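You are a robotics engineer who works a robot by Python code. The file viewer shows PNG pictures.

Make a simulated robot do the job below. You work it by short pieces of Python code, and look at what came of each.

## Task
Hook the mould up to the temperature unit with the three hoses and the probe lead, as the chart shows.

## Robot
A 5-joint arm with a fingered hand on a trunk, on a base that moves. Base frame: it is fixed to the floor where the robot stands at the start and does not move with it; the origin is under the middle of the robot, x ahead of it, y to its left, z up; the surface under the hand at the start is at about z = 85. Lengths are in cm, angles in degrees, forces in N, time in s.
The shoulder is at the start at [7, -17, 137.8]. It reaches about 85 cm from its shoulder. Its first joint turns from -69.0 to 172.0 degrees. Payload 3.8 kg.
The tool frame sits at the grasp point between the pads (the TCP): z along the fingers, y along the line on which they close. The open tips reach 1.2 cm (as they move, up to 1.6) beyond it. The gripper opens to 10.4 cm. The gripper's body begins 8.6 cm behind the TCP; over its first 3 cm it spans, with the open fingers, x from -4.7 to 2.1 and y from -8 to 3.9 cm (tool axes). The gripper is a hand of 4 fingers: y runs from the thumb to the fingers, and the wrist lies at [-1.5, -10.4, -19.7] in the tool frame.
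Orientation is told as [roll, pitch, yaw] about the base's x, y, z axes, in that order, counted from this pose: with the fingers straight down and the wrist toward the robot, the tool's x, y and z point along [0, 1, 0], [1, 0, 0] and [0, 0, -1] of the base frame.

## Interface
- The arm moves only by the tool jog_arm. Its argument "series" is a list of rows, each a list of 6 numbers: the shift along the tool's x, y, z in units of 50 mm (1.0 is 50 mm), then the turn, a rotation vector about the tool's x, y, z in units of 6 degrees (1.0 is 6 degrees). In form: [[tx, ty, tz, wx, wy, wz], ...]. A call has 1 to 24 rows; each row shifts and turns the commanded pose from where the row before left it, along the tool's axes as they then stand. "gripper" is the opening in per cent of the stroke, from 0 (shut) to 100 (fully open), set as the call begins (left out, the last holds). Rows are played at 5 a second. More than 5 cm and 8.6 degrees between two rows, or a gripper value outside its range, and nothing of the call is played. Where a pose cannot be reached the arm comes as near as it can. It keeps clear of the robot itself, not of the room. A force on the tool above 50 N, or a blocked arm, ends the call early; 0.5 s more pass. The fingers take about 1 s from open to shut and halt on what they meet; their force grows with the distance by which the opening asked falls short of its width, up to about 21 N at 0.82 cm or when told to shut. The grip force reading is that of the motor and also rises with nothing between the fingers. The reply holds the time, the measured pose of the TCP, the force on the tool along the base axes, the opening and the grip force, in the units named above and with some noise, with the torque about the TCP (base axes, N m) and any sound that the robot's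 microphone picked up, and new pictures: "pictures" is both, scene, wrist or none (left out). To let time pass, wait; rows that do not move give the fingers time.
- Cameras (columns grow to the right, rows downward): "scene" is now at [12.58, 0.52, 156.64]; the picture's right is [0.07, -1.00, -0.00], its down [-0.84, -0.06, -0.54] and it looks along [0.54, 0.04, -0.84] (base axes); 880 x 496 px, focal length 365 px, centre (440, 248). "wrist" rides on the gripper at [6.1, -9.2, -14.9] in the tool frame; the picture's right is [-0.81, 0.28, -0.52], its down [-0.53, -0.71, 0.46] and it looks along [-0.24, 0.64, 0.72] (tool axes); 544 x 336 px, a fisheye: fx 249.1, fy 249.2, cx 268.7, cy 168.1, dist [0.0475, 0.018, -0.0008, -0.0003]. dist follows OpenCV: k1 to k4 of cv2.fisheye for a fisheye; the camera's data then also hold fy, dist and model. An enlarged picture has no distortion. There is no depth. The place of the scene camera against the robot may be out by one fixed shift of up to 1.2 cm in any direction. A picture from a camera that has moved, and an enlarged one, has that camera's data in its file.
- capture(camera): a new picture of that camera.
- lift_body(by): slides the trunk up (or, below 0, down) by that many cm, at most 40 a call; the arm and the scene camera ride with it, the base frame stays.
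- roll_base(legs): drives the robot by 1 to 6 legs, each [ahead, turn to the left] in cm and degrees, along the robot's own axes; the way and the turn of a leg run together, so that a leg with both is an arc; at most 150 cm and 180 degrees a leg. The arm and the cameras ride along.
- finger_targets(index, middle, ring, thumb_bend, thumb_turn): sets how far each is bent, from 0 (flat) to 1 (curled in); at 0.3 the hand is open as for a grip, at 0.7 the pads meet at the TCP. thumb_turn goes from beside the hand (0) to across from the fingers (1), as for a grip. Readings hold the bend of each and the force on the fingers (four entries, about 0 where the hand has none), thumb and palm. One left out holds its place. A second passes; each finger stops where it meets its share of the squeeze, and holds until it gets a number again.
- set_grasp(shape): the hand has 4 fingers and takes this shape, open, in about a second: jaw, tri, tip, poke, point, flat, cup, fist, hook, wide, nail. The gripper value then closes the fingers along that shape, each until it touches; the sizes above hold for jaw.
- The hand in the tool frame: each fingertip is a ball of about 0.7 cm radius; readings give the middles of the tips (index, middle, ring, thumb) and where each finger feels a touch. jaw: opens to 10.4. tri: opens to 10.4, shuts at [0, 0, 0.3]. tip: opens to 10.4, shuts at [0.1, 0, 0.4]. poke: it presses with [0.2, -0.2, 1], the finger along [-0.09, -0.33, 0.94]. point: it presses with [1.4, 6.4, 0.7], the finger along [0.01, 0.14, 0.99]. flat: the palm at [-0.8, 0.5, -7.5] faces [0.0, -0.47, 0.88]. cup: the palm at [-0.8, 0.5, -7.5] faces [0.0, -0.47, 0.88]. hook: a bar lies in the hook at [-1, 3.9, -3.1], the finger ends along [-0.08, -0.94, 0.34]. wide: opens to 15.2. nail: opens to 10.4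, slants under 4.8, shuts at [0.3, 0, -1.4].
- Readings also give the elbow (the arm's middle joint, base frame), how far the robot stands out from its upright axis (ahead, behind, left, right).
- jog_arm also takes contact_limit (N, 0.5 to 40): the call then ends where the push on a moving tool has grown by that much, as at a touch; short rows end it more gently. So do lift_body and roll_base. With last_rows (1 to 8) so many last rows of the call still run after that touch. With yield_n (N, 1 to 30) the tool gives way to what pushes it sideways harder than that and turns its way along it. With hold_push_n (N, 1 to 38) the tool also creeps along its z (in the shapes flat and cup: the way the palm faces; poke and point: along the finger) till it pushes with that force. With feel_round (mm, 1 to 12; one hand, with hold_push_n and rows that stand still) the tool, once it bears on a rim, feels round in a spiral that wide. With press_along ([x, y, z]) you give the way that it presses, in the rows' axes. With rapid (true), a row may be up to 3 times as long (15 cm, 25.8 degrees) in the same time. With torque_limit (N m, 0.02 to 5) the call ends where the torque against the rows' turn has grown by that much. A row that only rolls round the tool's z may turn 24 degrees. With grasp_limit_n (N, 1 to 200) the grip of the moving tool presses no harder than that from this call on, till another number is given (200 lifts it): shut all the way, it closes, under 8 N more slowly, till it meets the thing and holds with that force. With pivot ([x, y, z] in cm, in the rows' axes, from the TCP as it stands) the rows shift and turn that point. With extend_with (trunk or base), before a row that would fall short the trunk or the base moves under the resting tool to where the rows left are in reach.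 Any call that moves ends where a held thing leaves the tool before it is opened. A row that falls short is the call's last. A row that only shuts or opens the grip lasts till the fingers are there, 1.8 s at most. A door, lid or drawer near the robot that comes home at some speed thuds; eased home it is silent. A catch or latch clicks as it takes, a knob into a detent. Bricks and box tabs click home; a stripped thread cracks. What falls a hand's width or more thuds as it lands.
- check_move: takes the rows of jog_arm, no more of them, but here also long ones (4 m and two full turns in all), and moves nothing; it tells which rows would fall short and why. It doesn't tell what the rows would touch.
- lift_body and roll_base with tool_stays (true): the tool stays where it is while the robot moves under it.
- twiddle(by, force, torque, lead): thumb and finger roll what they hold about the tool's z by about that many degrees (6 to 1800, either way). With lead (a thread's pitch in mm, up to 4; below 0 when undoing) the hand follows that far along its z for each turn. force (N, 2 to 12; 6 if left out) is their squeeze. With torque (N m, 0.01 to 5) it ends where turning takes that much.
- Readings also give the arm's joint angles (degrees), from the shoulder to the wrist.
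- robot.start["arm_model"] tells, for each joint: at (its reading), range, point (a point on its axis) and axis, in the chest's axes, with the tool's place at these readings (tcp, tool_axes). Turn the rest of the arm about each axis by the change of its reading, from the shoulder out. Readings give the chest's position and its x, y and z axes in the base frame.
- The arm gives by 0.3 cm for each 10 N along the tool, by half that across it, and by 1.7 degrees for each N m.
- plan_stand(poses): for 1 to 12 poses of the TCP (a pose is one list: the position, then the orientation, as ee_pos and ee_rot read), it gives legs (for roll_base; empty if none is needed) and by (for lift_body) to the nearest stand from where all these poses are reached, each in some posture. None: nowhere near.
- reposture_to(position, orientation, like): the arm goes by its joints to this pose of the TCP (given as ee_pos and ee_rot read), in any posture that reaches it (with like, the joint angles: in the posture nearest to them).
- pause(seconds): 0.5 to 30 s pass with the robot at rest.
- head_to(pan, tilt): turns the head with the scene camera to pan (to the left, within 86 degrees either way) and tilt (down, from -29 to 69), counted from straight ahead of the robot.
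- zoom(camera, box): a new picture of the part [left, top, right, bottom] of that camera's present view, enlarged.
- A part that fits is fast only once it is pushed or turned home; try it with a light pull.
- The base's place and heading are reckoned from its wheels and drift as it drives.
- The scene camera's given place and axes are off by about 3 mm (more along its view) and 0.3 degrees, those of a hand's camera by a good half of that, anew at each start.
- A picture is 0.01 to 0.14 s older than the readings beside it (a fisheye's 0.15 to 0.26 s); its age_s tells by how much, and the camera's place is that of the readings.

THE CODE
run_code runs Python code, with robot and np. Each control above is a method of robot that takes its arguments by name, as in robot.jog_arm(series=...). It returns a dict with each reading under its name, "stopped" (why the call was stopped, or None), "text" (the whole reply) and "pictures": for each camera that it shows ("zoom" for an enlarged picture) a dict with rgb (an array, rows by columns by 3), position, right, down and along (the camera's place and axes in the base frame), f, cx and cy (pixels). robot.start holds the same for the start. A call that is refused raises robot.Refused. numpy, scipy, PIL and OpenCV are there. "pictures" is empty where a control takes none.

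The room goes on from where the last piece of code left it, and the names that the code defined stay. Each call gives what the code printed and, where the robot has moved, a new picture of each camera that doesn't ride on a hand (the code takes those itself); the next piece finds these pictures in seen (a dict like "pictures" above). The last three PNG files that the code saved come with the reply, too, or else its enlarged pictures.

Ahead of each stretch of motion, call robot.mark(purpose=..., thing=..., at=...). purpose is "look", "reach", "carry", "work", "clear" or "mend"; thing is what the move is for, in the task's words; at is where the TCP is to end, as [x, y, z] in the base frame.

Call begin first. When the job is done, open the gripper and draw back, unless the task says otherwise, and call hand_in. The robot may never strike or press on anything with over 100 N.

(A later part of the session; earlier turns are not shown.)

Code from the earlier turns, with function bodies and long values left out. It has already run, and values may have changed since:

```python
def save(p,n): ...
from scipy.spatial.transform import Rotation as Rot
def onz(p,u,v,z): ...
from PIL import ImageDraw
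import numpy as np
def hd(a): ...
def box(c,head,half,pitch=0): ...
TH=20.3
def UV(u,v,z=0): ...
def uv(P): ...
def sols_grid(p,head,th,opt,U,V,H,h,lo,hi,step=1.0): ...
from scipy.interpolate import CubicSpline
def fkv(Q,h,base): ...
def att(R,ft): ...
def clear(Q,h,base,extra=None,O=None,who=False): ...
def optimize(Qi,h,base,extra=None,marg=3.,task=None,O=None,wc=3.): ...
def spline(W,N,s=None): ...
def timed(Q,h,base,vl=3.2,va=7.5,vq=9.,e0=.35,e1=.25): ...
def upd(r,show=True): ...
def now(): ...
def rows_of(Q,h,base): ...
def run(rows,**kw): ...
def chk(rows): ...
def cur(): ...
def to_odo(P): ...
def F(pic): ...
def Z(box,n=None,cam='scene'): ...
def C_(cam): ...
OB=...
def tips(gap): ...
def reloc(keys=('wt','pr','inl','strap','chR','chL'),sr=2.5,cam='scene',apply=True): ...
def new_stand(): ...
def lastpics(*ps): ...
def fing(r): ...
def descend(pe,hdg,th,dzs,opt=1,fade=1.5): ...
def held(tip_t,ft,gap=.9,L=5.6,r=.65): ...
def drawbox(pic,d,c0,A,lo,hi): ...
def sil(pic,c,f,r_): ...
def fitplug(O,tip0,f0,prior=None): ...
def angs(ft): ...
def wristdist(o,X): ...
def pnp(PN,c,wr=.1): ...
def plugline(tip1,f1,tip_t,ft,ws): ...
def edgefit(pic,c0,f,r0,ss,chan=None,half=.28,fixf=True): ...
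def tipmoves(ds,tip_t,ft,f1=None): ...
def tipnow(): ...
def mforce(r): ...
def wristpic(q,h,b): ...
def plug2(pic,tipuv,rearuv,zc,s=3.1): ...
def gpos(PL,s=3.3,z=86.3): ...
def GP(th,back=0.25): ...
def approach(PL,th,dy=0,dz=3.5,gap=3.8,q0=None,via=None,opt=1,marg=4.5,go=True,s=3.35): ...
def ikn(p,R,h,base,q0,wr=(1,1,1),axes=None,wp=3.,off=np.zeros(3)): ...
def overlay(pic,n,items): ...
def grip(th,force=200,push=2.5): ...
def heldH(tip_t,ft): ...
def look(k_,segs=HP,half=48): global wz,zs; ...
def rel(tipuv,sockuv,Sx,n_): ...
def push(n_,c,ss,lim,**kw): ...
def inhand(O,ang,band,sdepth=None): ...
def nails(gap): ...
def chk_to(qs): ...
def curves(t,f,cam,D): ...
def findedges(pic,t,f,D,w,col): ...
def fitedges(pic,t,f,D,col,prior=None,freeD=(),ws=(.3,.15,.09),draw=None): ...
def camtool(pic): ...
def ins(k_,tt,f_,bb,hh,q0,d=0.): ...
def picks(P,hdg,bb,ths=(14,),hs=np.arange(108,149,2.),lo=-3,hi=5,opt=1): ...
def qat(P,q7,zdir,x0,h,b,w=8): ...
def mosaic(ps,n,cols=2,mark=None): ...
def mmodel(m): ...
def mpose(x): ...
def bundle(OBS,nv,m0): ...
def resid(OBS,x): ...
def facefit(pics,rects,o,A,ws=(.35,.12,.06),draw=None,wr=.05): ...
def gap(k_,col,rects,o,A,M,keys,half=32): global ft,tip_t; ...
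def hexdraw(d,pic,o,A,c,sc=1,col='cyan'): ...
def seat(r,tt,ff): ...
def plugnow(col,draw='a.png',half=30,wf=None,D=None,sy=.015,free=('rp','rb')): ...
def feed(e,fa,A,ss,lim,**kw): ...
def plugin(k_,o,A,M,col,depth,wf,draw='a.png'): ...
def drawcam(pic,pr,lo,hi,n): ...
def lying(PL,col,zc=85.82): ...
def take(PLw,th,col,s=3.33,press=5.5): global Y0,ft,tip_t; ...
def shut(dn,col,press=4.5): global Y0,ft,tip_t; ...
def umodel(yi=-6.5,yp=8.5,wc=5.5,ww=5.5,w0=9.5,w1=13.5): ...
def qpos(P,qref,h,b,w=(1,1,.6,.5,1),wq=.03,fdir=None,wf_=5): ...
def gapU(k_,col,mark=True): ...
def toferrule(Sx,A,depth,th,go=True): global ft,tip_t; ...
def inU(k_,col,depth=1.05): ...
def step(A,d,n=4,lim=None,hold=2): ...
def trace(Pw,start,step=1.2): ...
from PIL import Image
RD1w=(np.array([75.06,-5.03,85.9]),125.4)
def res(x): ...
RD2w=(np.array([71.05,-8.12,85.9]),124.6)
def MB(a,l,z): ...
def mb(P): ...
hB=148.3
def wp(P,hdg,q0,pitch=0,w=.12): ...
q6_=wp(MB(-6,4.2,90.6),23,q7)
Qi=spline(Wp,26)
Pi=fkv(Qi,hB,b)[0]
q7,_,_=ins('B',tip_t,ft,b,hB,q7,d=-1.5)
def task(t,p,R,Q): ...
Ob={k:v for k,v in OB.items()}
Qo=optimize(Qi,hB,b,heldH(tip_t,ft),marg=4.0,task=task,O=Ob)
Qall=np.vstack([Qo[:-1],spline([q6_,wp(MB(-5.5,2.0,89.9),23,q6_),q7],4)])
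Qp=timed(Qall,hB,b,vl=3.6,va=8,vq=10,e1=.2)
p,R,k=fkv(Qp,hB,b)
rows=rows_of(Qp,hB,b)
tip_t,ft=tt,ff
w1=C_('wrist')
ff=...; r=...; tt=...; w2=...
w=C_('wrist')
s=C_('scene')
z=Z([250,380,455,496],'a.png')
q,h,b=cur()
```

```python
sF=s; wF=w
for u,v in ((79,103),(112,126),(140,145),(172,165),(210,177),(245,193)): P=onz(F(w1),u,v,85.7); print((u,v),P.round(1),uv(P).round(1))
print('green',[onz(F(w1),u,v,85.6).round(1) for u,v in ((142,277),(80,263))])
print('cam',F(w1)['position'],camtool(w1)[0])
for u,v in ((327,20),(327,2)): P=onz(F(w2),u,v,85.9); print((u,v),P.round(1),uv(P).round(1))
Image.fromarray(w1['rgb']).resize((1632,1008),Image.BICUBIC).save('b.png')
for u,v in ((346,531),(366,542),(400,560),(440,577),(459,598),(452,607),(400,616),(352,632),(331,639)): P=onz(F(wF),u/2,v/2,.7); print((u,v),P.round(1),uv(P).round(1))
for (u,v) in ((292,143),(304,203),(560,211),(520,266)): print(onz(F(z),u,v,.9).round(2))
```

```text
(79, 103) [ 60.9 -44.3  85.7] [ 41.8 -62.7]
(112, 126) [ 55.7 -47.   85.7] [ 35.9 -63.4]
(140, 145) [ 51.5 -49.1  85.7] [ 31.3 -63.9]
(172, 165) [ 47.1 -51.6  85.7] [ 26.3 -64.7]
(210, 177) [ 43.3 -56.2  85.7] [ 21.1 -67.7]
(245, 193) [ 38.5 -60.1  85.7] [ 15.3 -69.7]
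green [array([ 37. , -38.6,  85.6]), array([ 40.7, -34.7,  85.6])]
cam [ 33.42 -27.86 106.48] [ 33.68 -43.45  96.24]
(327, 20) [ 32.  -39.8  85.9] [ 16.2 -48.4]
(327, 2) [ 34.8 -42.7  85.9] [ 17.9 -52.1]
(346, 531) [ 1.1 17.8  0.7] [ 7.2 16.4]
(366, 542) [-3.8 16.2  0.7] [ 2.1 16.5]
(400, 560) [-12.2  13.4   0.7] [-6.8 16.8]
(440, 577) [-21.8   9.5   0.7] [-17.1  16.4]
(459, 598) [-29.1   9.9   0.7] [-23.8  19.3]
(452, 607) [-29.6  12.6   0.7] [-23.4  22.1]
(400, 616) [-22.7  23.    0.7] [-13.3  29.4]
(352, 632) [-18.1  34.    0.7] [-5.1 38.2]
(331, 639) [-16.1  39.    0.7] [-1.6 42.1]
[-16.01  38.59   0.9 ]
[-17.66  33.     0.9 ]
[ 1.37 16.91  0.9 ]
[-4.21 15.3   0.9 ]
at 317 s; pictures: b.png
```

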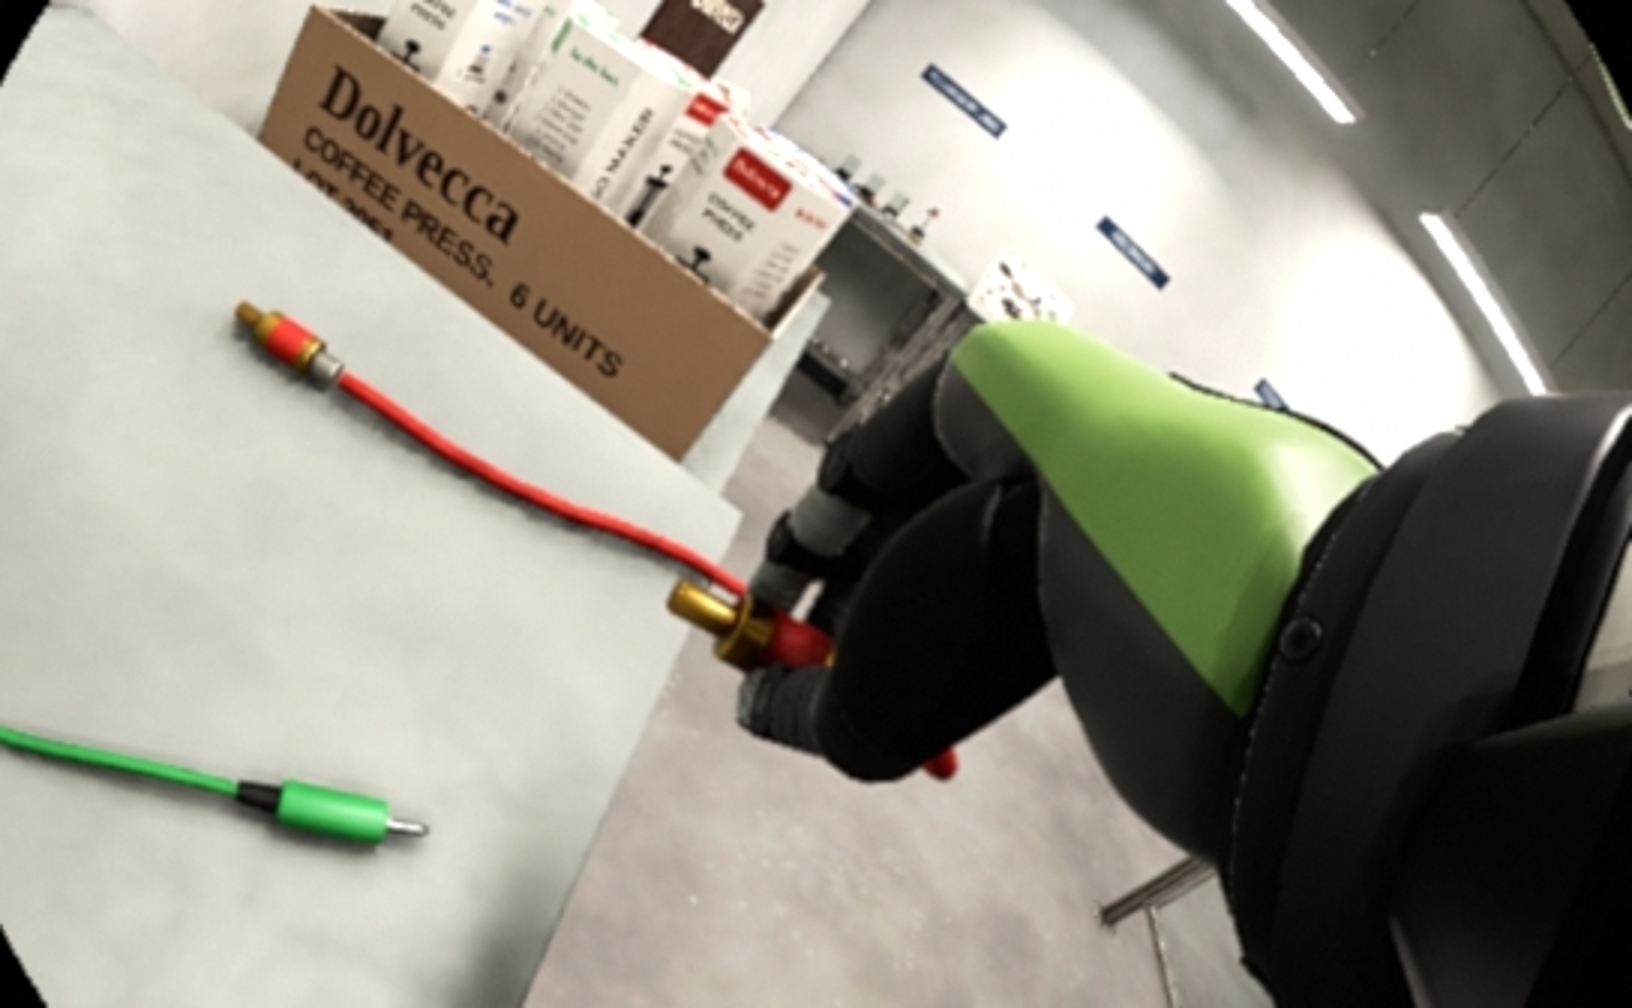

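```python
import time
def qmul(a,b):
    return np.stack([a[0]*b[0]-a[1]*b[1]-a[2]*b[2]-a[3]*b[3],a[0]*b[1]+a[1]*b[0]+a[2]*b[3]-a[3]*b[2],a[0]*b[2]-a[1]*b[3]+a[2]*b[0]+a[3]*b[1],a[0]*b[3]+a[1]*b[2]-a[2]*b[1]+a[3]*b[0]])
def crs(a,b): return np.stack([a[1]*b[2]-a[2]*b[1],a[2]*b[0]-a[0]*b[2],a[0]*b[1]-a[1]*b[0]])
CJ=np.array([1,-1,-1,-1.])[:,None,None]
def qrot(q,v): t=2*crs(q[1:],v); return v+q[0]*t+crs(q[1:],t)
def qx(q): return np.stack([1-2*(q[2]**2+q[3]**2),2*(q[1]*q[2]+q[0]*q[3]),2*(q[1]*q[3]-q[0]*q[2])])
def flatq(X):
    d=np.diff(X,axis=0); a=np.unwrap(np.arctan2(d[:,1],d[:,0])); return np.stack([np.cos(a/2),0*a,0*a,np.sin(a/2)])
def resamp(P,n):
    P=np.array(P,float); s=np.r_[0,np.cumsum(np.linalg.norm(np.diff(P,axis=0),axis=1))]; D=CubicSpline(s,P)(np.linspace(0,s[-1],600)); s=np.r_[0,np.cumsum(np.linalg.norm(np.diff(D,axis=0),axis=1))]
    return np.stack([np.interp(np.linspace(0,s[-1],n+1),s,D[:,j]) for j in range(3)],1),s[-1]
class Rod:
    """nodes: tip, rear, hose..., rear, tip; one copy for each row of par (EI, w, plug weight, mu, memory)"""
    def __init__(S,X,Xrest,par,dt=4e-4):
        par=np.array(par,float); B=len(par); S.B=B; S.dt=dt; S.l=np.linalg.norm(np.diff(X,axis=0),axis=1); n=len(S.l); S.n=n
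        S.x=np.repeat(X.T[:,None,:],B,1).copy(); S.v=0*S.x; S.q=np.repeat(flatq(X)[:,None,:],B,1).copy(); S.w=np.zeros((3,B,n))
        d=np.diff(Xrest,axis=0); a=np.diff(np.unwrap(np.arctan2(d[:,1],d[:,0])))[None]*par[:,4:5]; S.q0c=np.stack([np.cos(a/2),0*a,0*a,-np.sin(a/2)])
        lh=S.l[1]; S.k=par[:,0:1]/lh*np.r_[2,np.ones(n-3),2][None]; W=np.zeros((B,n+1)); W[:,1:-1]=par[:,1:2]*lh; W[:,[1,-2]]=par[:,1:2]*lh/2+par[:,2:3]*.55; W[:,[0,-1]]=par[:,2:3]*.45
        S.W=W; S.m=W/981; S.mu=par[:,3:4]; mh=S.m[:,3:4]; S.ks=mh*(.55/dt)**2; S.J=mh*S.l[None]**2*.6+0*S.l[None]; S.kc=mh*(.45/dt)**2; S.rad=np.r_[.89,np.full(n-2,.45),.89]; S.t=0; S.load=[]
    def copy(S):
        import copy; return copy.deepcopy(S)
    def go(S,T,P=None,Qd=None,boxes=(),end=0,rec=.2,fixed=None):
        """P (rear of the held plug) and Qd (its frame, x towards the other end's direction of travel) are functions of time"""
        dt=S.dt; N=int(T/dt); ts=np.arange(N)*dt; out=[]; n=S.n
        if P is not None: PP=P(ts); QQ=Qd(ts)
        C=np.array([b[0] for b in boxes]).T[:,None,None,:]; ca=np.array([b[1][0,0] for b in boxes]); sa=np.array([b[1][1,0] for b in boxes]); E=np.array([b[2] for b in boxes]).T[:,None,None,:]
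        for i in range(N):
            x,v,q,w=S.x,S.v,S.q,S.w
            for e_,pp,qq in ([] if P is None else [(end,PP[i],QQ[i])])+([] if fixed is None else [fixed]):
                sg,nr,nt=(0,1,0) if e_==0 else (n-1,n-1,n); q[:,:,sg]=qq[:,None]; x[:,:,nr]=pp[:,None]; x[:,:,nt]=(pp+qx(qq)*5.8*(-1 if e_==0 else 1))[:,None]; v[:,:,[nr,nt]]=0; w[:,:,sg]=0
            e=x[...,1:]-x[...,:-1]; d=qx(q); f=S.ks*(e-S.l*d); Fo=np.zeros_like(x); Fo[...,:-1]+=f; Fo[...,1:]-=f; Fo[2]-=S.W; Tq=crs(S.l*d,f)
            dq=qmul(S.q0c,qmul(q[...,:-1]*CJ,q[...,1:])); m=qrot(q[...,1:],dq[1:]*(2*np.sign(dq[0])*S.k))+(w[...,1:]-w[...,:-1])*np.minimum(S.k*.03,.15*S.J[:,3:4]/dt); Tq[...,:-1]+=m; Tq[...,1:]-=m
            dv=(v[...,1:]-v[...,:-1]); dv=d*(dv*d).sum(0)*(.05*S.m[:,3:4]/dt); Fo[...,:-1]+=dv; Fo[...,1:]-=dv
            v+=dt*Fo/S.m-v*dt*.6; w+=dt*Tq/S.J
            if i%10==0:
                r=x[...,None]-C; xl=np.stack([ca*r[0]+sa*r[1],-sa*r[0]+ca*r[1],r[2]]); a0=xl[:,:,:-1]; ee=xl[:,:,1:]-a0; tt=np.linspace(0,1,9)[:,None,None,None,None]
                D=np.sqrt((np.maximum(np.abs(a0+tt*ee)-E,0)**2).sum(1))+1e-3*np.abs(tt[:,0]-.5); ib,isg,ibx=np.nonzero(D.min(0)<S.rad[:,None]+.9); tc=D.argmin(0)[ib,isg,ibx]/8
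                cc,ss,CC,EE=ca[ibx],sa[ibx],C[:,0,0,ibx],E[:,0,0,ibx]; rr=S.rad[isg]; kc=S.kc[ib,0]; mu=S.mu[ib,0]; m0,m1=S.m[ib,isg],S.m[ib,isg+1]; me=.5/((1-tc)**2/m0+tc**2/m1); i0=ib*(n+1)+isg
            if len(ib):
                xf,vf=x.reshape(3,-1),v.reshape(3,-1); r=xf[:,i0]*(1-tc)+xf[:,i0+1]*tc-CC; xl=np.stack([cc*r[0]+ss*r[1],-ss*r[0]+cc*r[1],r[2]]); o=np.maximum(np.abs(xl)-EE,0)*np.sign(xl); dd=np.sqrt((o*o).sum(0))+1e-9; o/=dd
                nn=np.stack([cc*o[0]-ss*o[1],ss*o[0]+cc*o[1],o[2]]); vc=vf[:,i0]*(1-tc)+vf[:,i0+1]*tc; vn=(vc*nn).sum(0); pen=rr-dd; Jn=np.maximum(kc*pen*dt-.5*me*vn,0)*(pen>0); vt=vc-vn*nn; sp=np.sqrt((vt*vt).sum(0))+1e-9
                Im=Jn*nn-vt/sp*np.minimum(mu*Jn,me*sp); L_=vf.shape[1]
                for k in range(3): vf[k]+=np.bincount(i0,Im[k]*(1-tc)/m0,L_)+np.bincount(i0+1,Im[k]*tc/m1,L_)
            x+=dt*v; q+=.5*dt*qmul(np.concatenate([0*w[:1],w]),q); q/=np.sqrt((q*q).sum(0))
            if i%int(rec/dt)==0 or i==N-1:
                Fh,Mh=(f[:,:,1],m[:,:,0]) if end==0 else (-f[:,:,-2],-m[:,:,-1]); arm=d[:,:,0]*2.6 if end==0 else -d[:,:,-1]*2.6
                out.append((S.t+ts[i],x.transpose(1,2,0).copy(),Fh.T.copy(),(Mh+crs(arm,Fh)).T.copy()))
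        S.t+=T; return out
from scipy.spatial.transform import Slerp
def held(tk,p,R,tip,f,rod,end=0):
    """functions of time for a plug that keeps its present place in the hand"""
    rear=p+R@(tip-5.8*f); q0=rod.q[:,0,0 if end==0 else -1]; Rp=Rot.from_quat(np.r_[q0[1:],q0[0]]); want=R[0]@f*(-1 if end==0 else 1); Rp=Rot.align_vectors([want],[Rp.apply([1,0,0])])[0]*Rp
    sl=Slerp(tk,Rot.from_matrix(R@R[0].T)*Rp)
    def Qd(t):
        qq=sl(np.clip(t,tk[0],tk[-1])).as_quat(); return np.c_[qq[:,3],qq[:,:3]]
    return (lambda t: np.stack([np.interp(t,tk,rear[:,j]) for j in range(3)],1)),Qd
FLOOR=box(np.array([0,0,-5.]),0,[300,300,5]); BX=[OB['table'],OB['mould'],OB['plateR'],OB['plateL'],OB['unit'],FLOOR]
r2=RD2w[0]-5.8*hd(124.6); r1=RD1w[0]-5.8*hd(125); ap=np.array([92,-31,85.9]); ax=ap-(r1+r2)/2; ax/=np.linalg.norm(ax); lt=np.cross([0,0,1],ax)
H_,L_=resamp([r2,r2-4*hd(124.6),ap-9*ax-3*lt,ap-3*ax-2.9*lt,ap-.85*ax-2.05*lt,ap,ap-.85*ax+2.05*lt,ap-3*ax+2.9*lt,ap-9*ax+3*lt,r1-4*hd(125),r1],22); H_[:,2]=85.55; print(L_)
XR=np.vstack([RD2w[0],H_,RD1w[0]]); XR[[0,1,-2,-1],2]=85.98; XR0=XR.copy()
t0=time.time(); rod=Rod(XR,XR,[[8,.005,.3,.4,1]]*12); o=rod.go(.4,boxes=BX); print(time.time()-t0,np.abs(o[-1][1][0]-XR).max(0))
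```

```text
53.56835336898706
0.5454485416412354 [0.02 0.03 0.35]
at 317 s; pictures: none, as the robot has not moved
```

```python
import itertools
Qfail=Qp.copy(); bfail=b.copy(); tipf,ftf=tip_t.copy(),ft.copy()
pf,Rf,_=fkv(Qfail,hB,bfail); pf=np.vstack([pf[:1]-[0,0,13.05]]*2+[pf[:1]]*2+[pf[1:23],pf[22:23],pf[23:33],pf[32:33]]); Rf=np.concatenate([Rf[:1]]*4+[Rf[1:23],Rf[22:23],Rf[23:33],Rf[32:33]])
tk=np.r_[0,.2,1.6,2.2,2.2+.2*np.arange(1,23),7.0,7.0+.2*np.arange(1,11),9.6]
PAR=np.array([[e*.005,.005,mp*.005,mu,1] for e,mp,mu in itertools.product((1000,2500,6000,15000),(8,20,50),(.2,.4,.8))])
t0=time.time(); rod=Rod(XR0,XR0,PAR); P_,Q_=held(tk,pf,Rf,tipf,ftf,rod); print(P_(np.array([0.])),XR0[1]); o=rod.go(9.3,P_,Q_,boxes=BX[:3]+[FLOOR],rec=.1); print(time.time()-t0)
ts=np.array([x[0] for x in o]); i1=np.abs(ts-6.85).argmin(); i2=np.abs(ts-9.2).argmin()
for j,p_ in enumerate(PAR): print((p_[0]/.005,p_[2]/.005,p_[3]),'row22 tip',o[i1][1][j,-1].round(0),'rear',o[i1][1][j,-2].round(0),'n-9',o[i1][1][j,-11].round(0),'| row32 rear',o[i2][1][j,-2].round(0))
```

```text
[[ 74.26 -13.06  86.01]] [ 74.34 -12.89  85.98]
18.06327724456787
(np.float64(1000.0), np.float64(8.0), np.float64(0.2)) row22 tip [ 26. -69.  73.] rear [ 26. -63.  71.] n-9 [ 24. -42.  71.] | row32 rear [  8. -22.  48.]
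(np.float64(1000.0), np.float64(8.0), np.float64(0.4)) row22 tip [ 59. -44.  86.] rear [ 53. -46.  86.] n-9 [ 37. -59.  84.] | row32 rear [ 10. -11.  47.]
(np.float64(1000.0), np.float64(8.0), np.float64(0.8)) row22 tip [ 67. -31.  86.] rear [ 63. -35.  86.] n-9 [ 49. -51.  86.] | row32 rear [ 36. -38.  86.]
(np.float64(1000.0), np.float64(20.0), np.float64(0.2)) row22 tip [ 46. -58.  87.] rear [ 41. -57.  86.] n-9 [ 24. -50.  74.] | row32 rear [ 13. -12.  45.]
(np.float64(1000.0), np.float64(20.0), np.float64(0.4)) row22 tip [ 64. -37.  86.] rear [ 60. -40.  86.] n-9 [ 45. -56.  86.] | row32 rear [ 0.  6. 51.]
(np.float64(1000.0), np.float64(20.0), np.float64(0.8)) row22 tip [ 69. -27.  86.] rear [ 64. -30.  86.] n-9 [ 50. -47.  86.] | row32 rear [ 51. -32.  86.]
(np.float64(1000.0), np.float64(50.0), np.float64(0.2)) row22 tip [ 62. -41.  86.] rear [ 56. -44.  86.] n-9 [ 40. -58.  86.] | row32 rear [ 18. -30.  44.]
(np.float64(1000.0), np.float64(50.0), np.float64(0.4)) row22 tip [ 68. -28.  86.] rear [ 63. -31.  86.] n-9 [ 49. -48.  86.] | row32 rear [ 50. -32.  86.]
(np.float64(1000.0), np.float64(50.0), np.float64(0.8)) row22 tip [ 71. -20.  86.] rear [ 66. -24.  86.] n-9 [ 52. -40.  86.] | row32 rear [ 57. -26.  86.]
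(np.float64(2500.0), np.float64(8.0), np.float64(0.2)) row22 tip [ 16. -50.  47.] rear [ 19. -52.  52.] n-9 [ 22. -47.  71.] | row32 rear [ 12. -15.  51.]
(np.float64(2500.0), np.float64(8.0), np.float64(0.4)) row22 tip [ 23. -63.  47.] rear [ 22. -61.  52.] n-9 [ 19. -50.  71.] | row32 rear [ 15. -16.  54.]
(np.float64(2500.0), np.float64(8.0), np.float64(0.8)) row22 tip [ 48. -60.  88.] rear [ 43. -58.  87.] n-9 [ 24. -54.  77.] | row32 rear [ 18. -20.  60.]
(np.float64(2500.0), np.float64(20.0), np.float64(0.2)) row22 tip [ 44. -62.  87.] rear [ 39. -59.  85.] n-9 [ 21. -52.  76.] | row32 rear [ 12. -14.  49.]
(np.float64(2500.0), np.float64(20.0), np.float64(0.4)) row22 tip [ 45. -59.  88.] rear [ 40. -58.  86.] n-9 [ 22. -52.  76.] | row32 rear [ 16. -32.  58.]
(np.float64(2500.0), np.float64(20.0), np.float64(0.8)) row22 tip [ 59. -44.  86.] rear [ 54. -47.  86.] n-9 [ 38. -61.  85.] | row32 rear [ 11. -23.  50.]
(np.float64(2500.0), np.float64(50.0), np.float64(0.2)) row22 tip [ 47. -59.  86.] rear [ 42. -57.  86.] n-9 [ 23. -53.  77.] | row32 rear [ 18. -28.  47.]
(np.float64(2500.0), np.float64(50.0), np.float64(0.4)) row22 tip [ 58. -48.  86.] rear [ 52. -51.  86.] n-9 [ 34. -61.  83.] | row32 rear [ 13. -26.  45.]
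(np.float64(2500.0), np.float64(50.0), np.float64(0.8)) row22 tip [ 66. -32.  86.] rear [ 61. -35.  86.] n-9 [ 48. -52.  86.] | row32 rear [ 47. -35.  86.]
(np.float64(6000.0), np.float64(8.0), np.float64(0.2)) row22 tip [ 41. -56.  86.] rear [ 35. -56.  86.] n-9 [ 14. -55.  84.] | row32 rear [ 19. -17.  64.]
(np.float64(6000.0), np.float64(8.0), np.float64(0.4)) row22 tip [ 42. -57.  86.] rear [ 36. -56.  86.] n-9 [ 14. -55.  83.] | row32 rear [ 19. -16.  65.]
(np.float64(6000.0), np.float64(8.0), np.float64(0.8)) row22 tip [ 43. -57.  86.] rear [ 38. -56.  86.] n-9 [ 16. -57.  83.] | row32 rear [ 18. -16.  65.]
(np.float64(6000.0), np.float64(20.0), np.float64(0.2)) row22 tip [ 42. -57.  86.] rear [ 36. -56.  86.] n-9 [ 14. -55.  83.] | row32 rear [  7. -14.  57.]
(np.float64(6000.0), np.float64(20.0), np.float64(0.4)) row22 tip [ 43. -57.  86.] rear [ 37. -56.  86.] n-9 [ 16. -56.  83.] | row32 rear [  5. -14.  56.]
(np.float64(6000.0), np.float64(20.0), np.float64(0.8)) row22 tip [ 47. -56.  86.] rear [ 41. -56.  86.] n-9 [ 20. -59.  82.] | row32 rear [  4. -14.  59.]
(np.float64(6000.0), np.float64(50.0), np.float64(0.2)) row22 tip [ 43. -57.  86.] rear [ 37. -56.  86.] n-9 [ 16. -57.  83.] | row32 rear [  7. -16.  55.]
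(np.float64(6000.0), np.float64(50.0), np.float64(0.4)) row22 tip [ 48. -56.  86.] rear [ 42. -56.  86.] n-9 [ 21. -59.  82.] | row32 rear [ 15. -28.  57.]
(np.float64(6000.0), np.float64(50.0), np.float64(0.8)) row22 tip [ 54. -52.  86.] rear [ 48. -54.  86.] n-9 [ 28. -62.  83.] | row32 rear [ 1.  2. 66.]
(np.float64(15000.0), np.float64(8.0), np.float64(0.2)) row22 tip [ 38. -47.  86.] rear [ 33. -50.  88.] n-9 [ 14. -59.  94.] | row32 rear [ 16. -15.  77.]
(np.float64(15000.0), np.float64(8.0), np.float64(0.4)) row22 tip [ 38. -48.  86.] rear [ 33. -50.  88.] n-9 [ 14. -59.  94.] | row32 rear [ 16. -15.  77.]
(np.float64(15000.0), np.float64(8.0), np.float64(0.8)) row22 tip [ 38. -50.  86.] rear [ 33. -51.  88.] n-9 [ 13. -59.  93.] | row32 rear [ 16. -14.  78.]
(np.float64(15000.0), np.float64(20.0), np.float64(0.2)) row22 tip [ 38. -50.  86.] rear [ 33. -51.  88.] n-9 [ 13. -59.  93.] | row32 rear [ 15. -16.  73.]
(np.float64(15000.0), np.float64(20.0), np.float64(0.4)) row22 tip [ 39. -52.  86.] rear [ 33. -53.  88.] n-9 [ 13. -59.  93.] | row32 rear [ 15. -17.  73.]
(np.float64(15000.0), np.float64(20.0), np.float64(0.8)) row22 tip [ 39. -53.  86.] rear [ 34. -54.  87.] n-9 [ 13. -59.  92.] | row32 rear [ 15. -18.  73.]
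(np.float64(15000.0), np.float64(50.0), np.float64(0.2)) row22 tip [ 39. -53.  86.] rear [ 34. -54.  87.] n-9 [ 13. -58.  92.] | row32 rear [ 11. -16.  62.]
(np.float64(15000.0), np.float64(50.0), np.float64(0.4)) row22 tip [ 40. -54.  86.] rear [ 34. -54.  87.] n-9 [ 13. -59.  91.] | row32 rear [ 10. -15.  63.]
(np.float64(15000.0), np.float64(50.0), np.float64(0.8)) row22 tip [ 42. -55.  86.] rear [ 36. -55.  87.] n-9 [ 15. -60.  90.] | row32 rear [  7. -13.  65.]
at 317 s; pictures: none, as the robot has not moved
```

```python
ENS=np.array([[e*.005,.005,mp*.005,mu,1] for e,mp,mu in ((1000,12,.45),(2500,28,.8),(1000,50,.22),(2500,55,.5),(1600,25,.5),(600,10,.3))])
def plugpath(keys,rod,end=0):
    """keys: t, pinch point, direction of the tip, roll; the frame is carried along without twist"""
    tk=np.array([k[0] for k in keys],float); tt=np.linspace(tk[0],tk[-1],200)
    from scipy.interpolate import PchipInterpolator as PC
    Pp=PC(tk,np.array([k[1] for k in keys],float))(tt); D=PC(tk,np.array([np.array(k[2],float)/np.linalg.norm(k[2]) for k in keys]))(tt); D/=np.linalg.norm(D,axis=1)[:,None]; ro=np.radians(PC(tk,[k[3] for k in keys])(tt))
    Rs=[Rot.identity()]
    for i in range(1,200): Rs.append(Rot.from_rotvec(D[i]*(ro[i]-ro[i-1]))*Rot.align_vectors([D[i]],[D[i-1]])[0]*Rs[-1])
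    return held(tt,Pp,np.array([x.as_matrix() for x in Rs]),3.2*D[0],D[0],rod,end)
def drawsim(frames,name,boxes=None,S=5.5,ctr=None,axes=None):
    boxes=boxes or BX[:5]; cols=['red','orange','green','blue','magenta','black','brown','cyan']; W_,H_=400,400; im=Image.new('RGB',(W_*len(frames),H_*2),'white'); d=ImageDraw.Draw(im); ctr=np.array([15,-12,95]) if ctr is None else np.array(ctr)
    for k,(t,X,Fh,Mh) in enumerate(frames):
        for row in (0,1):
            sub=Image.new('RGB',(W_,H_),'white'); d=ImageDraw.Draw(sub)
            def px(P):
                m=mb(P)-ctr; return (W_/2-m[1]*S,H_/2-m[0]*S) if row==0 else (W_/2+m[0]*S,H_/2-m[2]*S)
            for c,A_,e in boxes:
                V=[c+A_@(e*np.array(sg)) for sg in itertools.product((-1,1),repeat=3)]
                for i in range(8):
                    for j in (1,2,4):
                        if not i&j: d.line([px(V[i]),px(V[i|j])],fill='gray')
            for j in range(len(X)):
                pts=[px(P) for P in X[j]]; d.line(pts,fill=cols[j%8],width=2); d.line(pts[:2],fill=cols[j%8],width=6); d.line(pts[-2:],fill=cols[j%8],width=6)
            d.text((5,5),'t=%.1f'%t,fill='black'); d.rectangle([0,0,W_-1,H_-1],outline='black'); im.paste(sub,(k*W_,row*H_))
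    im.save(name)
def loads(o,t0=0):
    M=np.array([np.linalg.norm(x[3],axis=1) for x in o if x[0]>=t0]); Fm=np.array([np.linalg.norm(x[2],axis=1) for x in o if x[0]>=t0]); print('  max moment',M.max(0).round(1),'last',M[-1].round(1),'max force',Fm.max(0).round(2))
def dirv(hdg,pitch=0): return np.r_[hd(hdg)[:2]*np.cos(np.radians(pitch)),np.sin(np.radians(pitch))]
UPv=np.array([0,0,1.])
rodH=Rod(XR0,XR0,ENS); P0=XR0[1]+2.6*hd(124.6)
P_,Q_=plugpath([(0,P0,dirv(124.6),0),(1.5,P0+[2,-4,22],dirv(124.6,50),0),(3.5,MB(40,-30,150),dirv(124.6,89),0),(4,MB(40,-30,152),dirv(124.6,89),0)],rodH)
o=rodH.go(4,P_,Q_,boxes=BX); 
for k in range(5): rodH.v*=0; o2=rodH.go(.4,lambda t:P_(t+9),lambda t:Q_(t+9),boxes=BX)
loads(o); drawsim([o[5],o[10],o[15],o2[-1]],'a.png',S=4,ctr=(25,-20,115))
```

```text
max moment [26.6 26.6 26.6 26.6 26.6 26.6] last [0.2 0.3 0.1 0.2 0.2 0.1] max force [10.28 10.28 10.28 10.28 10.28 10.28]
at 317 s; pictures: a.png
```

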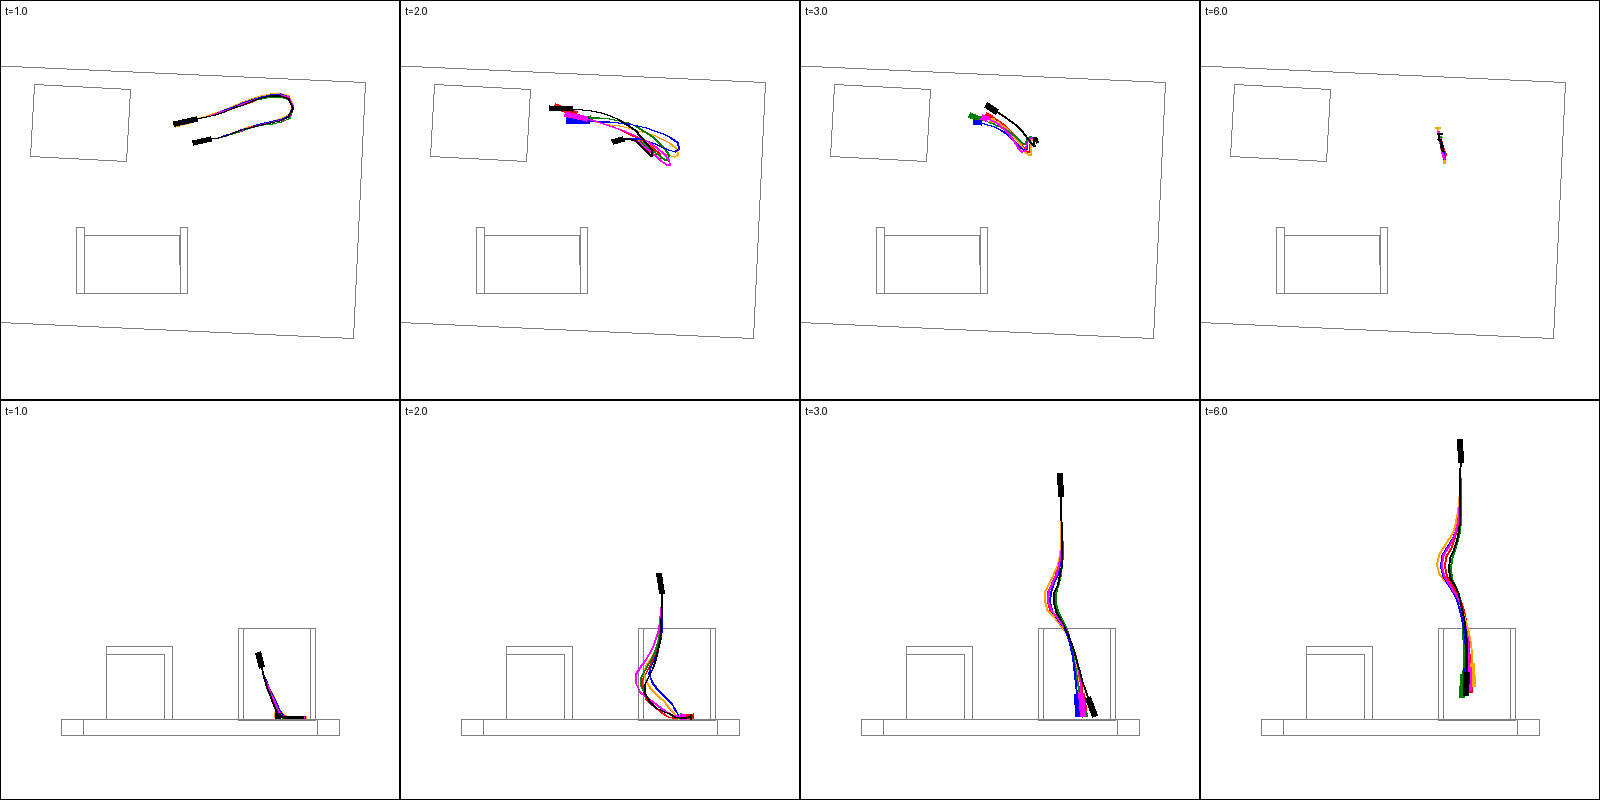

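```python
def shift(rod,d): r_=rod.copy(); r_.x+=np.array(d,float)[:,None,None]; r_.t=0; return r_
BLU=[OB['pC'],box(MB(-5.5,-6.5,92),22.9,[2,.8,2.5]),box(MB(-2.5,-5.5,97),22.9,[2.5,.8,4])]
def S1(roll):
    rd=shift(rodH,[0,0,0]); k=[(0,MB(40,-30,152),dirv(124.6,89),0),(1,MB(38,-30,143),dirv(180,85),roll),(2.5,MB(22,-28,122),dirv(200,70),roll),(4,MB(2,-25,102),dirv(180,40),roll),(5,MB(-8,-19,98),dirv(140,20),roll),(6,MB(-10,-5,98),dirv(80,5),roll),(7,MB(-7,4,94),dirv(30),roll),(8,MB(-4.7,0,89.6),dirv(23),roll)]
    P_,Q_=plugpath(k,rd); o=rd.go(10,P_,Q_,boxes=BX+BLU); loads(o,.3); print([mb(o[-1][1][j,-2]).round(0) for j in range(6)]); return rd,o
rd1,o=S1(0); drawsim([o[20],o[30],o[35],o[-1]],'a.png',ctr=(12,-15,90))
rd1b,o=S1(180); drawsim([o[20],o[30],o[35],o[-1]],'b.png',ctr=(12,-15,90))
```

```text
max moment [1.6 3.2 2.  3.3 2.3 1.3] last [1.2 2.1 1.6 2.1 1.5 0.9] max force [0.31 0.4  0.49 0.52 0.36 0.31]
[array([ 12., -19.,  86.]), array([  9., -19.,  86.]), array([ -7., -17.,  86.]), array([  9., -19.,  86.]), array([  9., -19.,  86.]), array([ 11., -19.,  86.])]
  max moment [2.1 5.1 2.  3.4 2.4 1.4] last [0.9 1.8 0.9 2.3 1.6 0.6] max force [0.31 0.53 0.51 0.56 0.38 0.3 ]
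[array([ 11., -34.,  86.]), array([ 12., -32.,  86.]), array([ 14., -30.,  86.]), array([ 13., -22.,  86.]), array([ 15., -20.,  86.]), array([ 11., -33.,  86.])]
at 317 s; pictures: a.png, b.png
```

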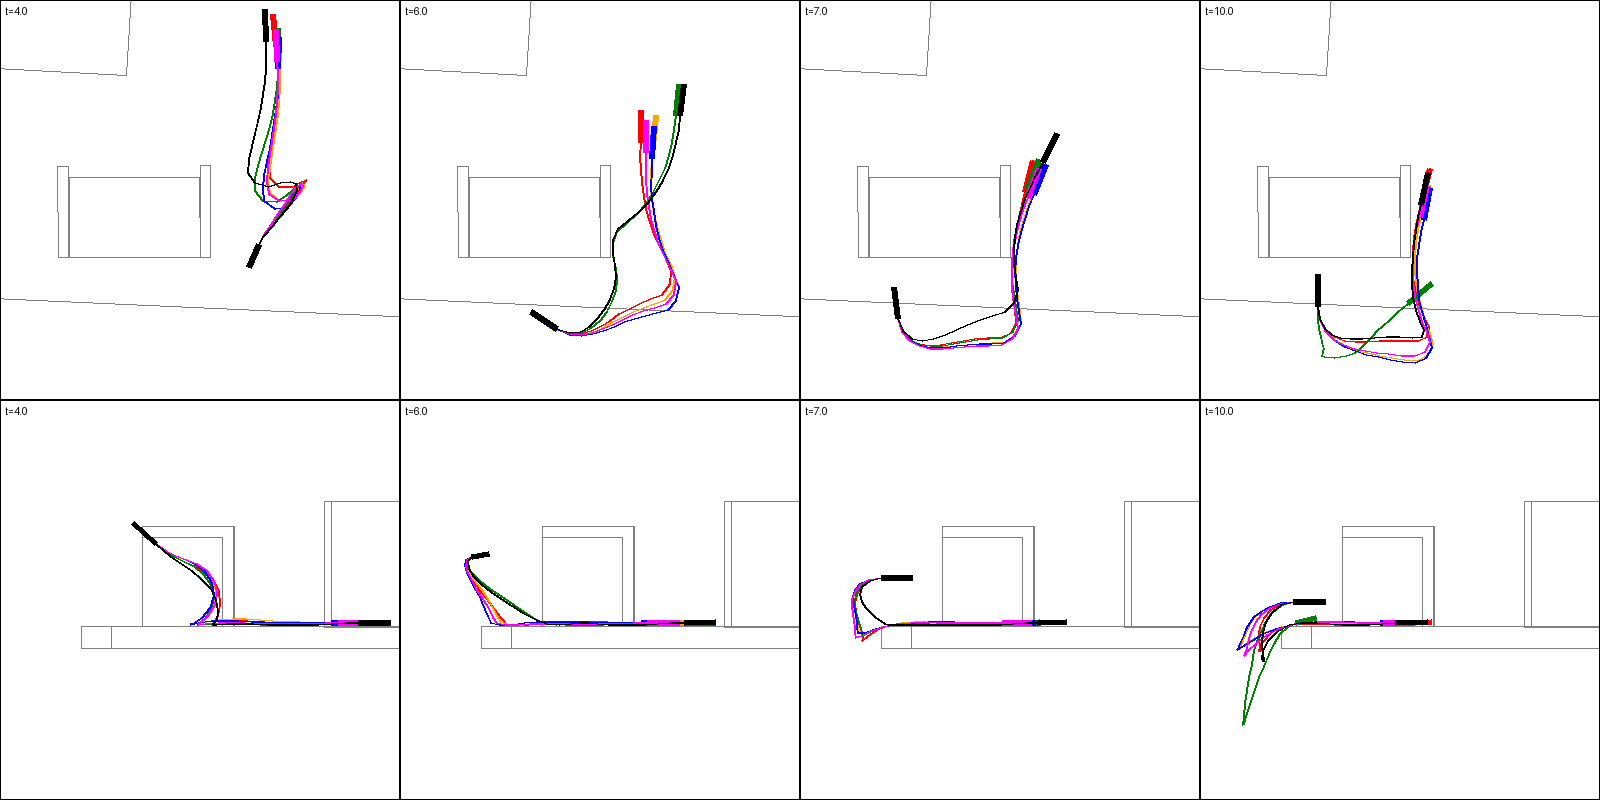

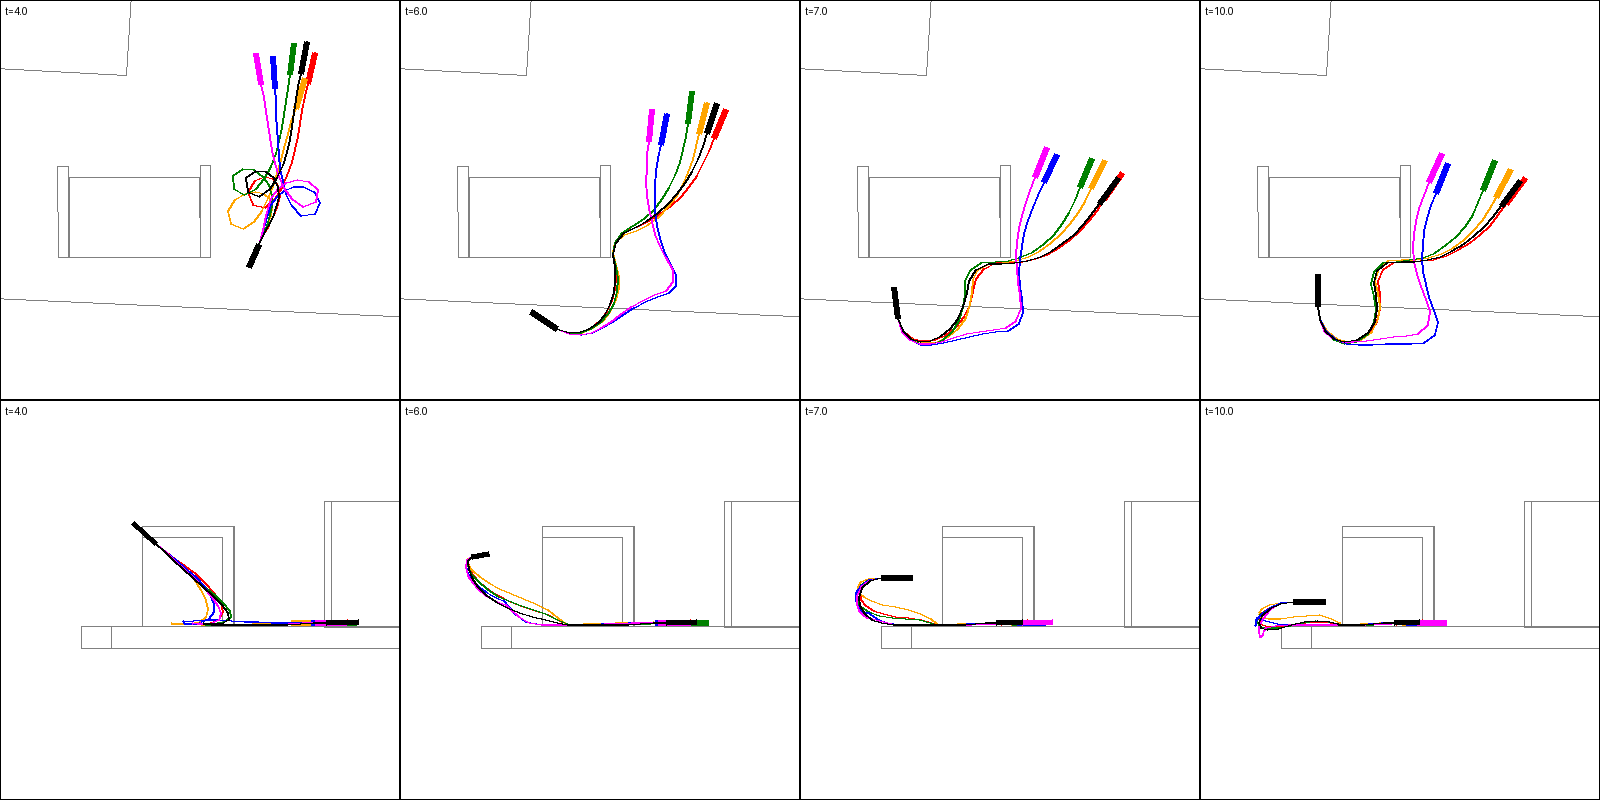

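```python
HANDB=[box(MB(-5.5,-2,96),22.9,[3,3.6,4.5])]
def S2(roll):
    rd=shift(rodH,MB(23,-10,152)-MB(40,-30,152)); k=[(0,MB(23,-10,152),dirv(124.6,89),0),(1,MB(22,-10,143),dirv(180,85),roll),(2.5,MB(8,-9,128),dirv(200,70),roll),(4,MB(-8,-8,108),dirv(180,30),roll),(5,MB(-12,-4,101),dirv(130,10),roll),(6,MB(-11,2,98),dirv(70,5),roll),(7,MB(-7,4,94),dirv(30),roll),(8,MB(-4.7,0,89.6),dirv(23),roll)]
    P_,Q_=plugpath(k,rd); o=rd.go(10,P_,Q_,boxes=BX+BLU[:1]); loads(o,.3); print([mb(o[-1][1][j,-2]).round(0) for j in range(6)]); return rd,o
rd2,o=S2(0); drawsim([o[20],o[30],o[35],o[-1]],'a.png',ctr=(12,-8,95))
rd2b,o=S2(180); drawsim([o[20],o[30],o[35],o[-1]],'b.png',ctr=(12,-8,95))
```

```text
max moment [3.5 4.9 3.3 4.6 3.2 2.3] last [2.1 3.8 1.6 3.9 2.4 0.8] max force [0.5  0.54 0.49 0.58 0.36 0.47]
[array([ 24., -12.,  91.]), array([24., -9., 92.]), array([25., -9., 90.]), array([23., -9., 91.]), array([23., -8., 91.]), array([25., -4., 90.])]
  max moment [2.  4.1 4.4 3.8 2.7 3.1] last [1.6 2.8 2.3 2.7 1.9 1. ] max force [0.31 0.43 0.63 0.56 0.38 0.58]
[array([ 23., -12.,  91.]), array([ 20., -18.,  86.]), array([ 26., -11.,  90.]), array([ 18., -18.,  86.]), array([ 19., -18.,  86.]), array([25., -9., 90.])]
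at 317 s; pictures: a.png, b.png
```

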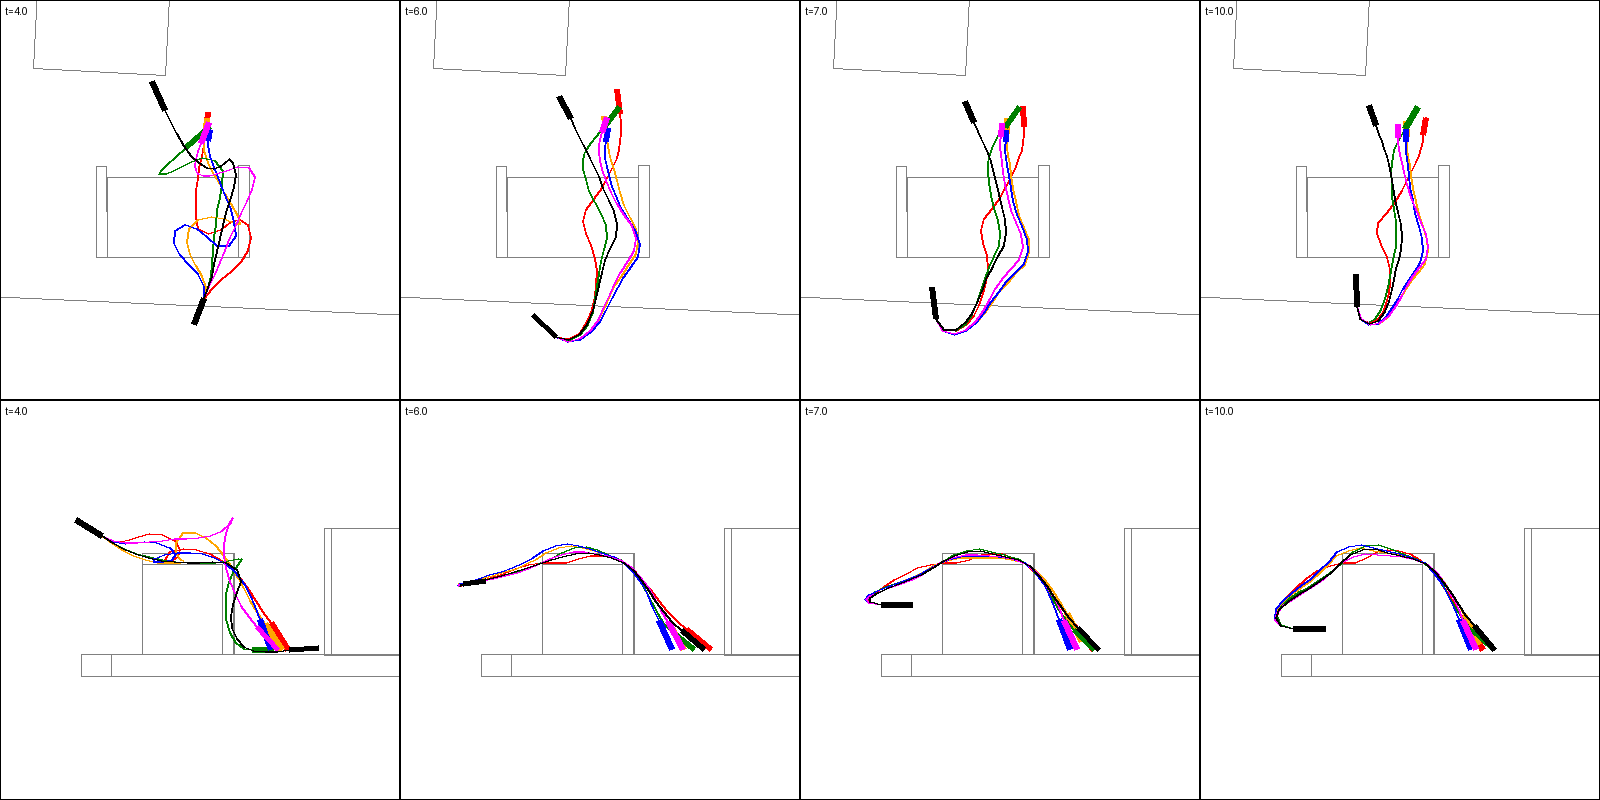

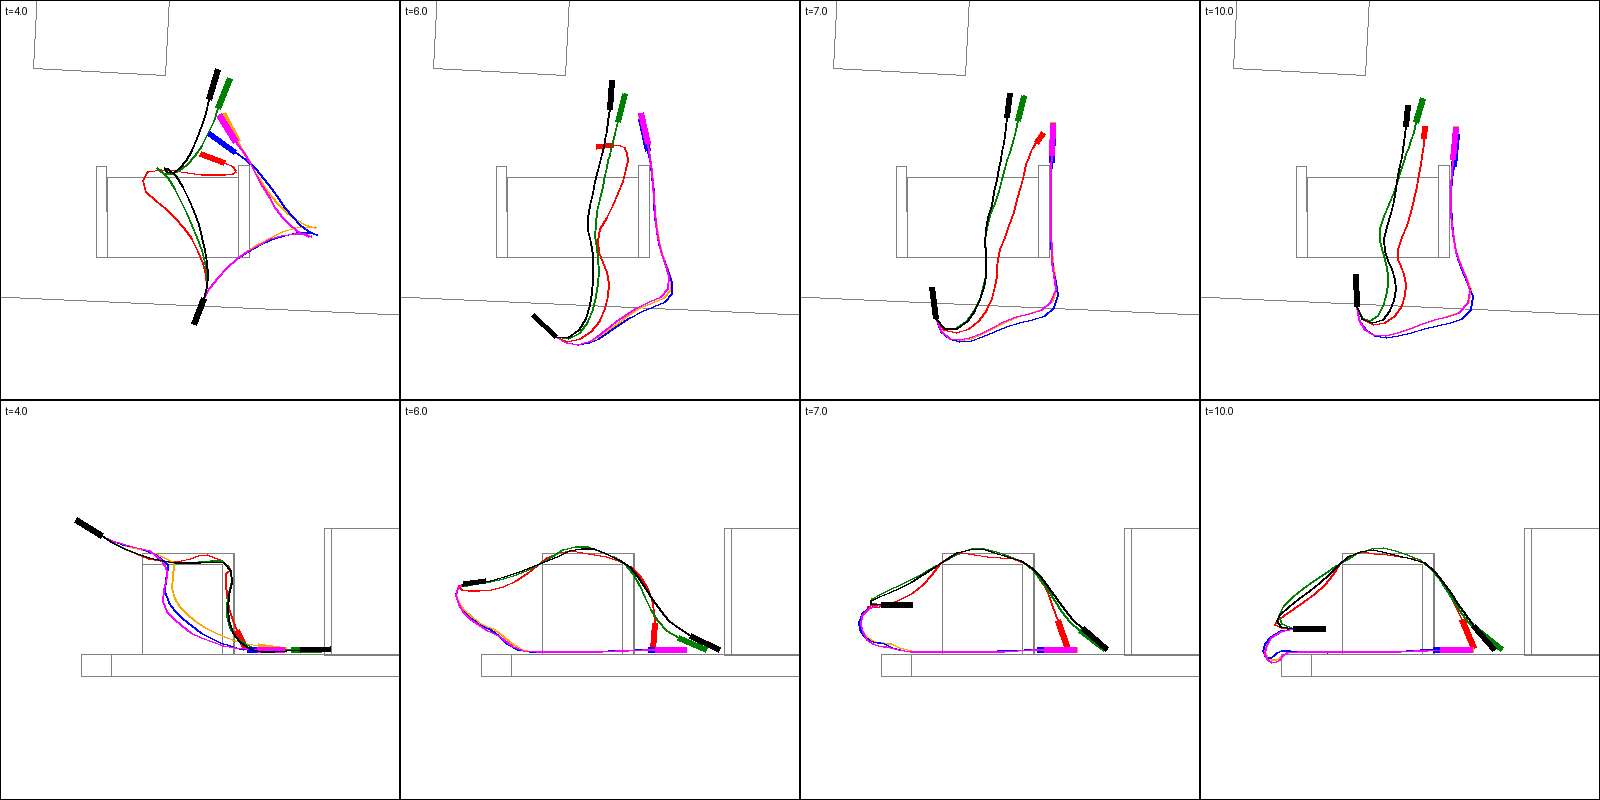

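```python
FP1=(np.array([-16.05,38.7,.9]),73.5); FP2=(np.array([1.3,17.2,.9]),16.5)
OBtab=dict(OB)
OB['legL']=box(UV(21,40,42),TH,[2.5,2.5,42]); OB['legR']=box(UV(21,-74,42),TH,[2.5,2.5,42]); OB['apron']=box(UV(49,-17,79),TH,[30,58,3])
us=np.arange(-60,-17,4.); vs=np.arange(-55,-9,5.); hs=np.arange(56,75,1.5)
for name,PL in (('F2',FP2),('F1',FP1)):
    for H in (15,30,45,60,75,90,105,120):
        U,V,hh=np.meshgrid(us,vs,hs,indexing='ij'); Hh=np.full(U.shape,float(H))
        PH,MG,AC=sols_grid(gpos(PL,3.3,1.15),PL[1],3,1,U,V,Hh,hh,-2,3)
        ok=(MG>4)&(AC>3)
        print(name,'H',H,'n',ok.sum())
        if ok.sum()>3:
            print('      v=',' '.join('%5d'%v for v in vs))
            for i,u in enumerate(us):
                if ok[i].any(): print('  u=%4d'%u,' '.join(('%2d-%2d'%(hs[ok[i,j]].min(),hs[ok[i,j]].max()) if ok[i,j].any() else '  .  ') for j in range(len(vs))))
```

```text
F2 H 15 n 0
F2 H 30 n 0
F2 H 45 n 0
F2 H 60 n 0
F2 H 75 n 16
      v=   -55   -50   -45   -40   -35   -30   -25   -20   -15   -10
  u= -52   .     .     .     .     .     .     .     .     .   56-57
  u= -48   .     .     .     .     .     .     .     .   56-56 59-62
  u= -44   .     .     .     .     .     .     .     .   57-57 60-65
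  u= -40   .     .     .     .     .     .     .     .     .   60-65
  u= -36   .     .     .     .     .     .     .     .     .   62-62
F2 H 90 n 0
F2 H 105 n 0
F2 H 120 n 0
F1 H 15 n 0
F1 H 30 n 0
F1 H 45 n 0
F1 H 60 n 0
F1 H 75 n 0
F1 H 90 n 0
F1 H 105 n 12
      v=   -55   -50   -45   -40   -35   -30   -25   -20   -15   -10
  u= -56   .     .     .     .     .     .     .     .     .   56-56
  u= -52   .     .     .     .     .     .     .     .     .   56-59
  u= -48   .     .     .     .     .     .     .     .     .   56-60
  u= -44   .     .     .     .     .     .     .     .     .   56-59
  u= -40   .     .     .     .     .     .     .     .     .   56-56
F1 H 120 n 28
      v=   -55   -50   -45   -40   -35   -30   -25   -20   -15   -10
  u= -36   .     .     .     .     .     .     .   56-56   .     .  
  u= -32   .     .     .     .     .     .     .   56-59 62-63 68-68
  u= -28   .     .     .     .     .     .     .   56-57 60-65 65-69
  u= -24   .     .     .     .     .     .     .     .   56-62 60-66
  u= -20   .     .     .     .     .     .     .     .     .   60-60
at 317 s; pictures: none, as the robot has not moved
```

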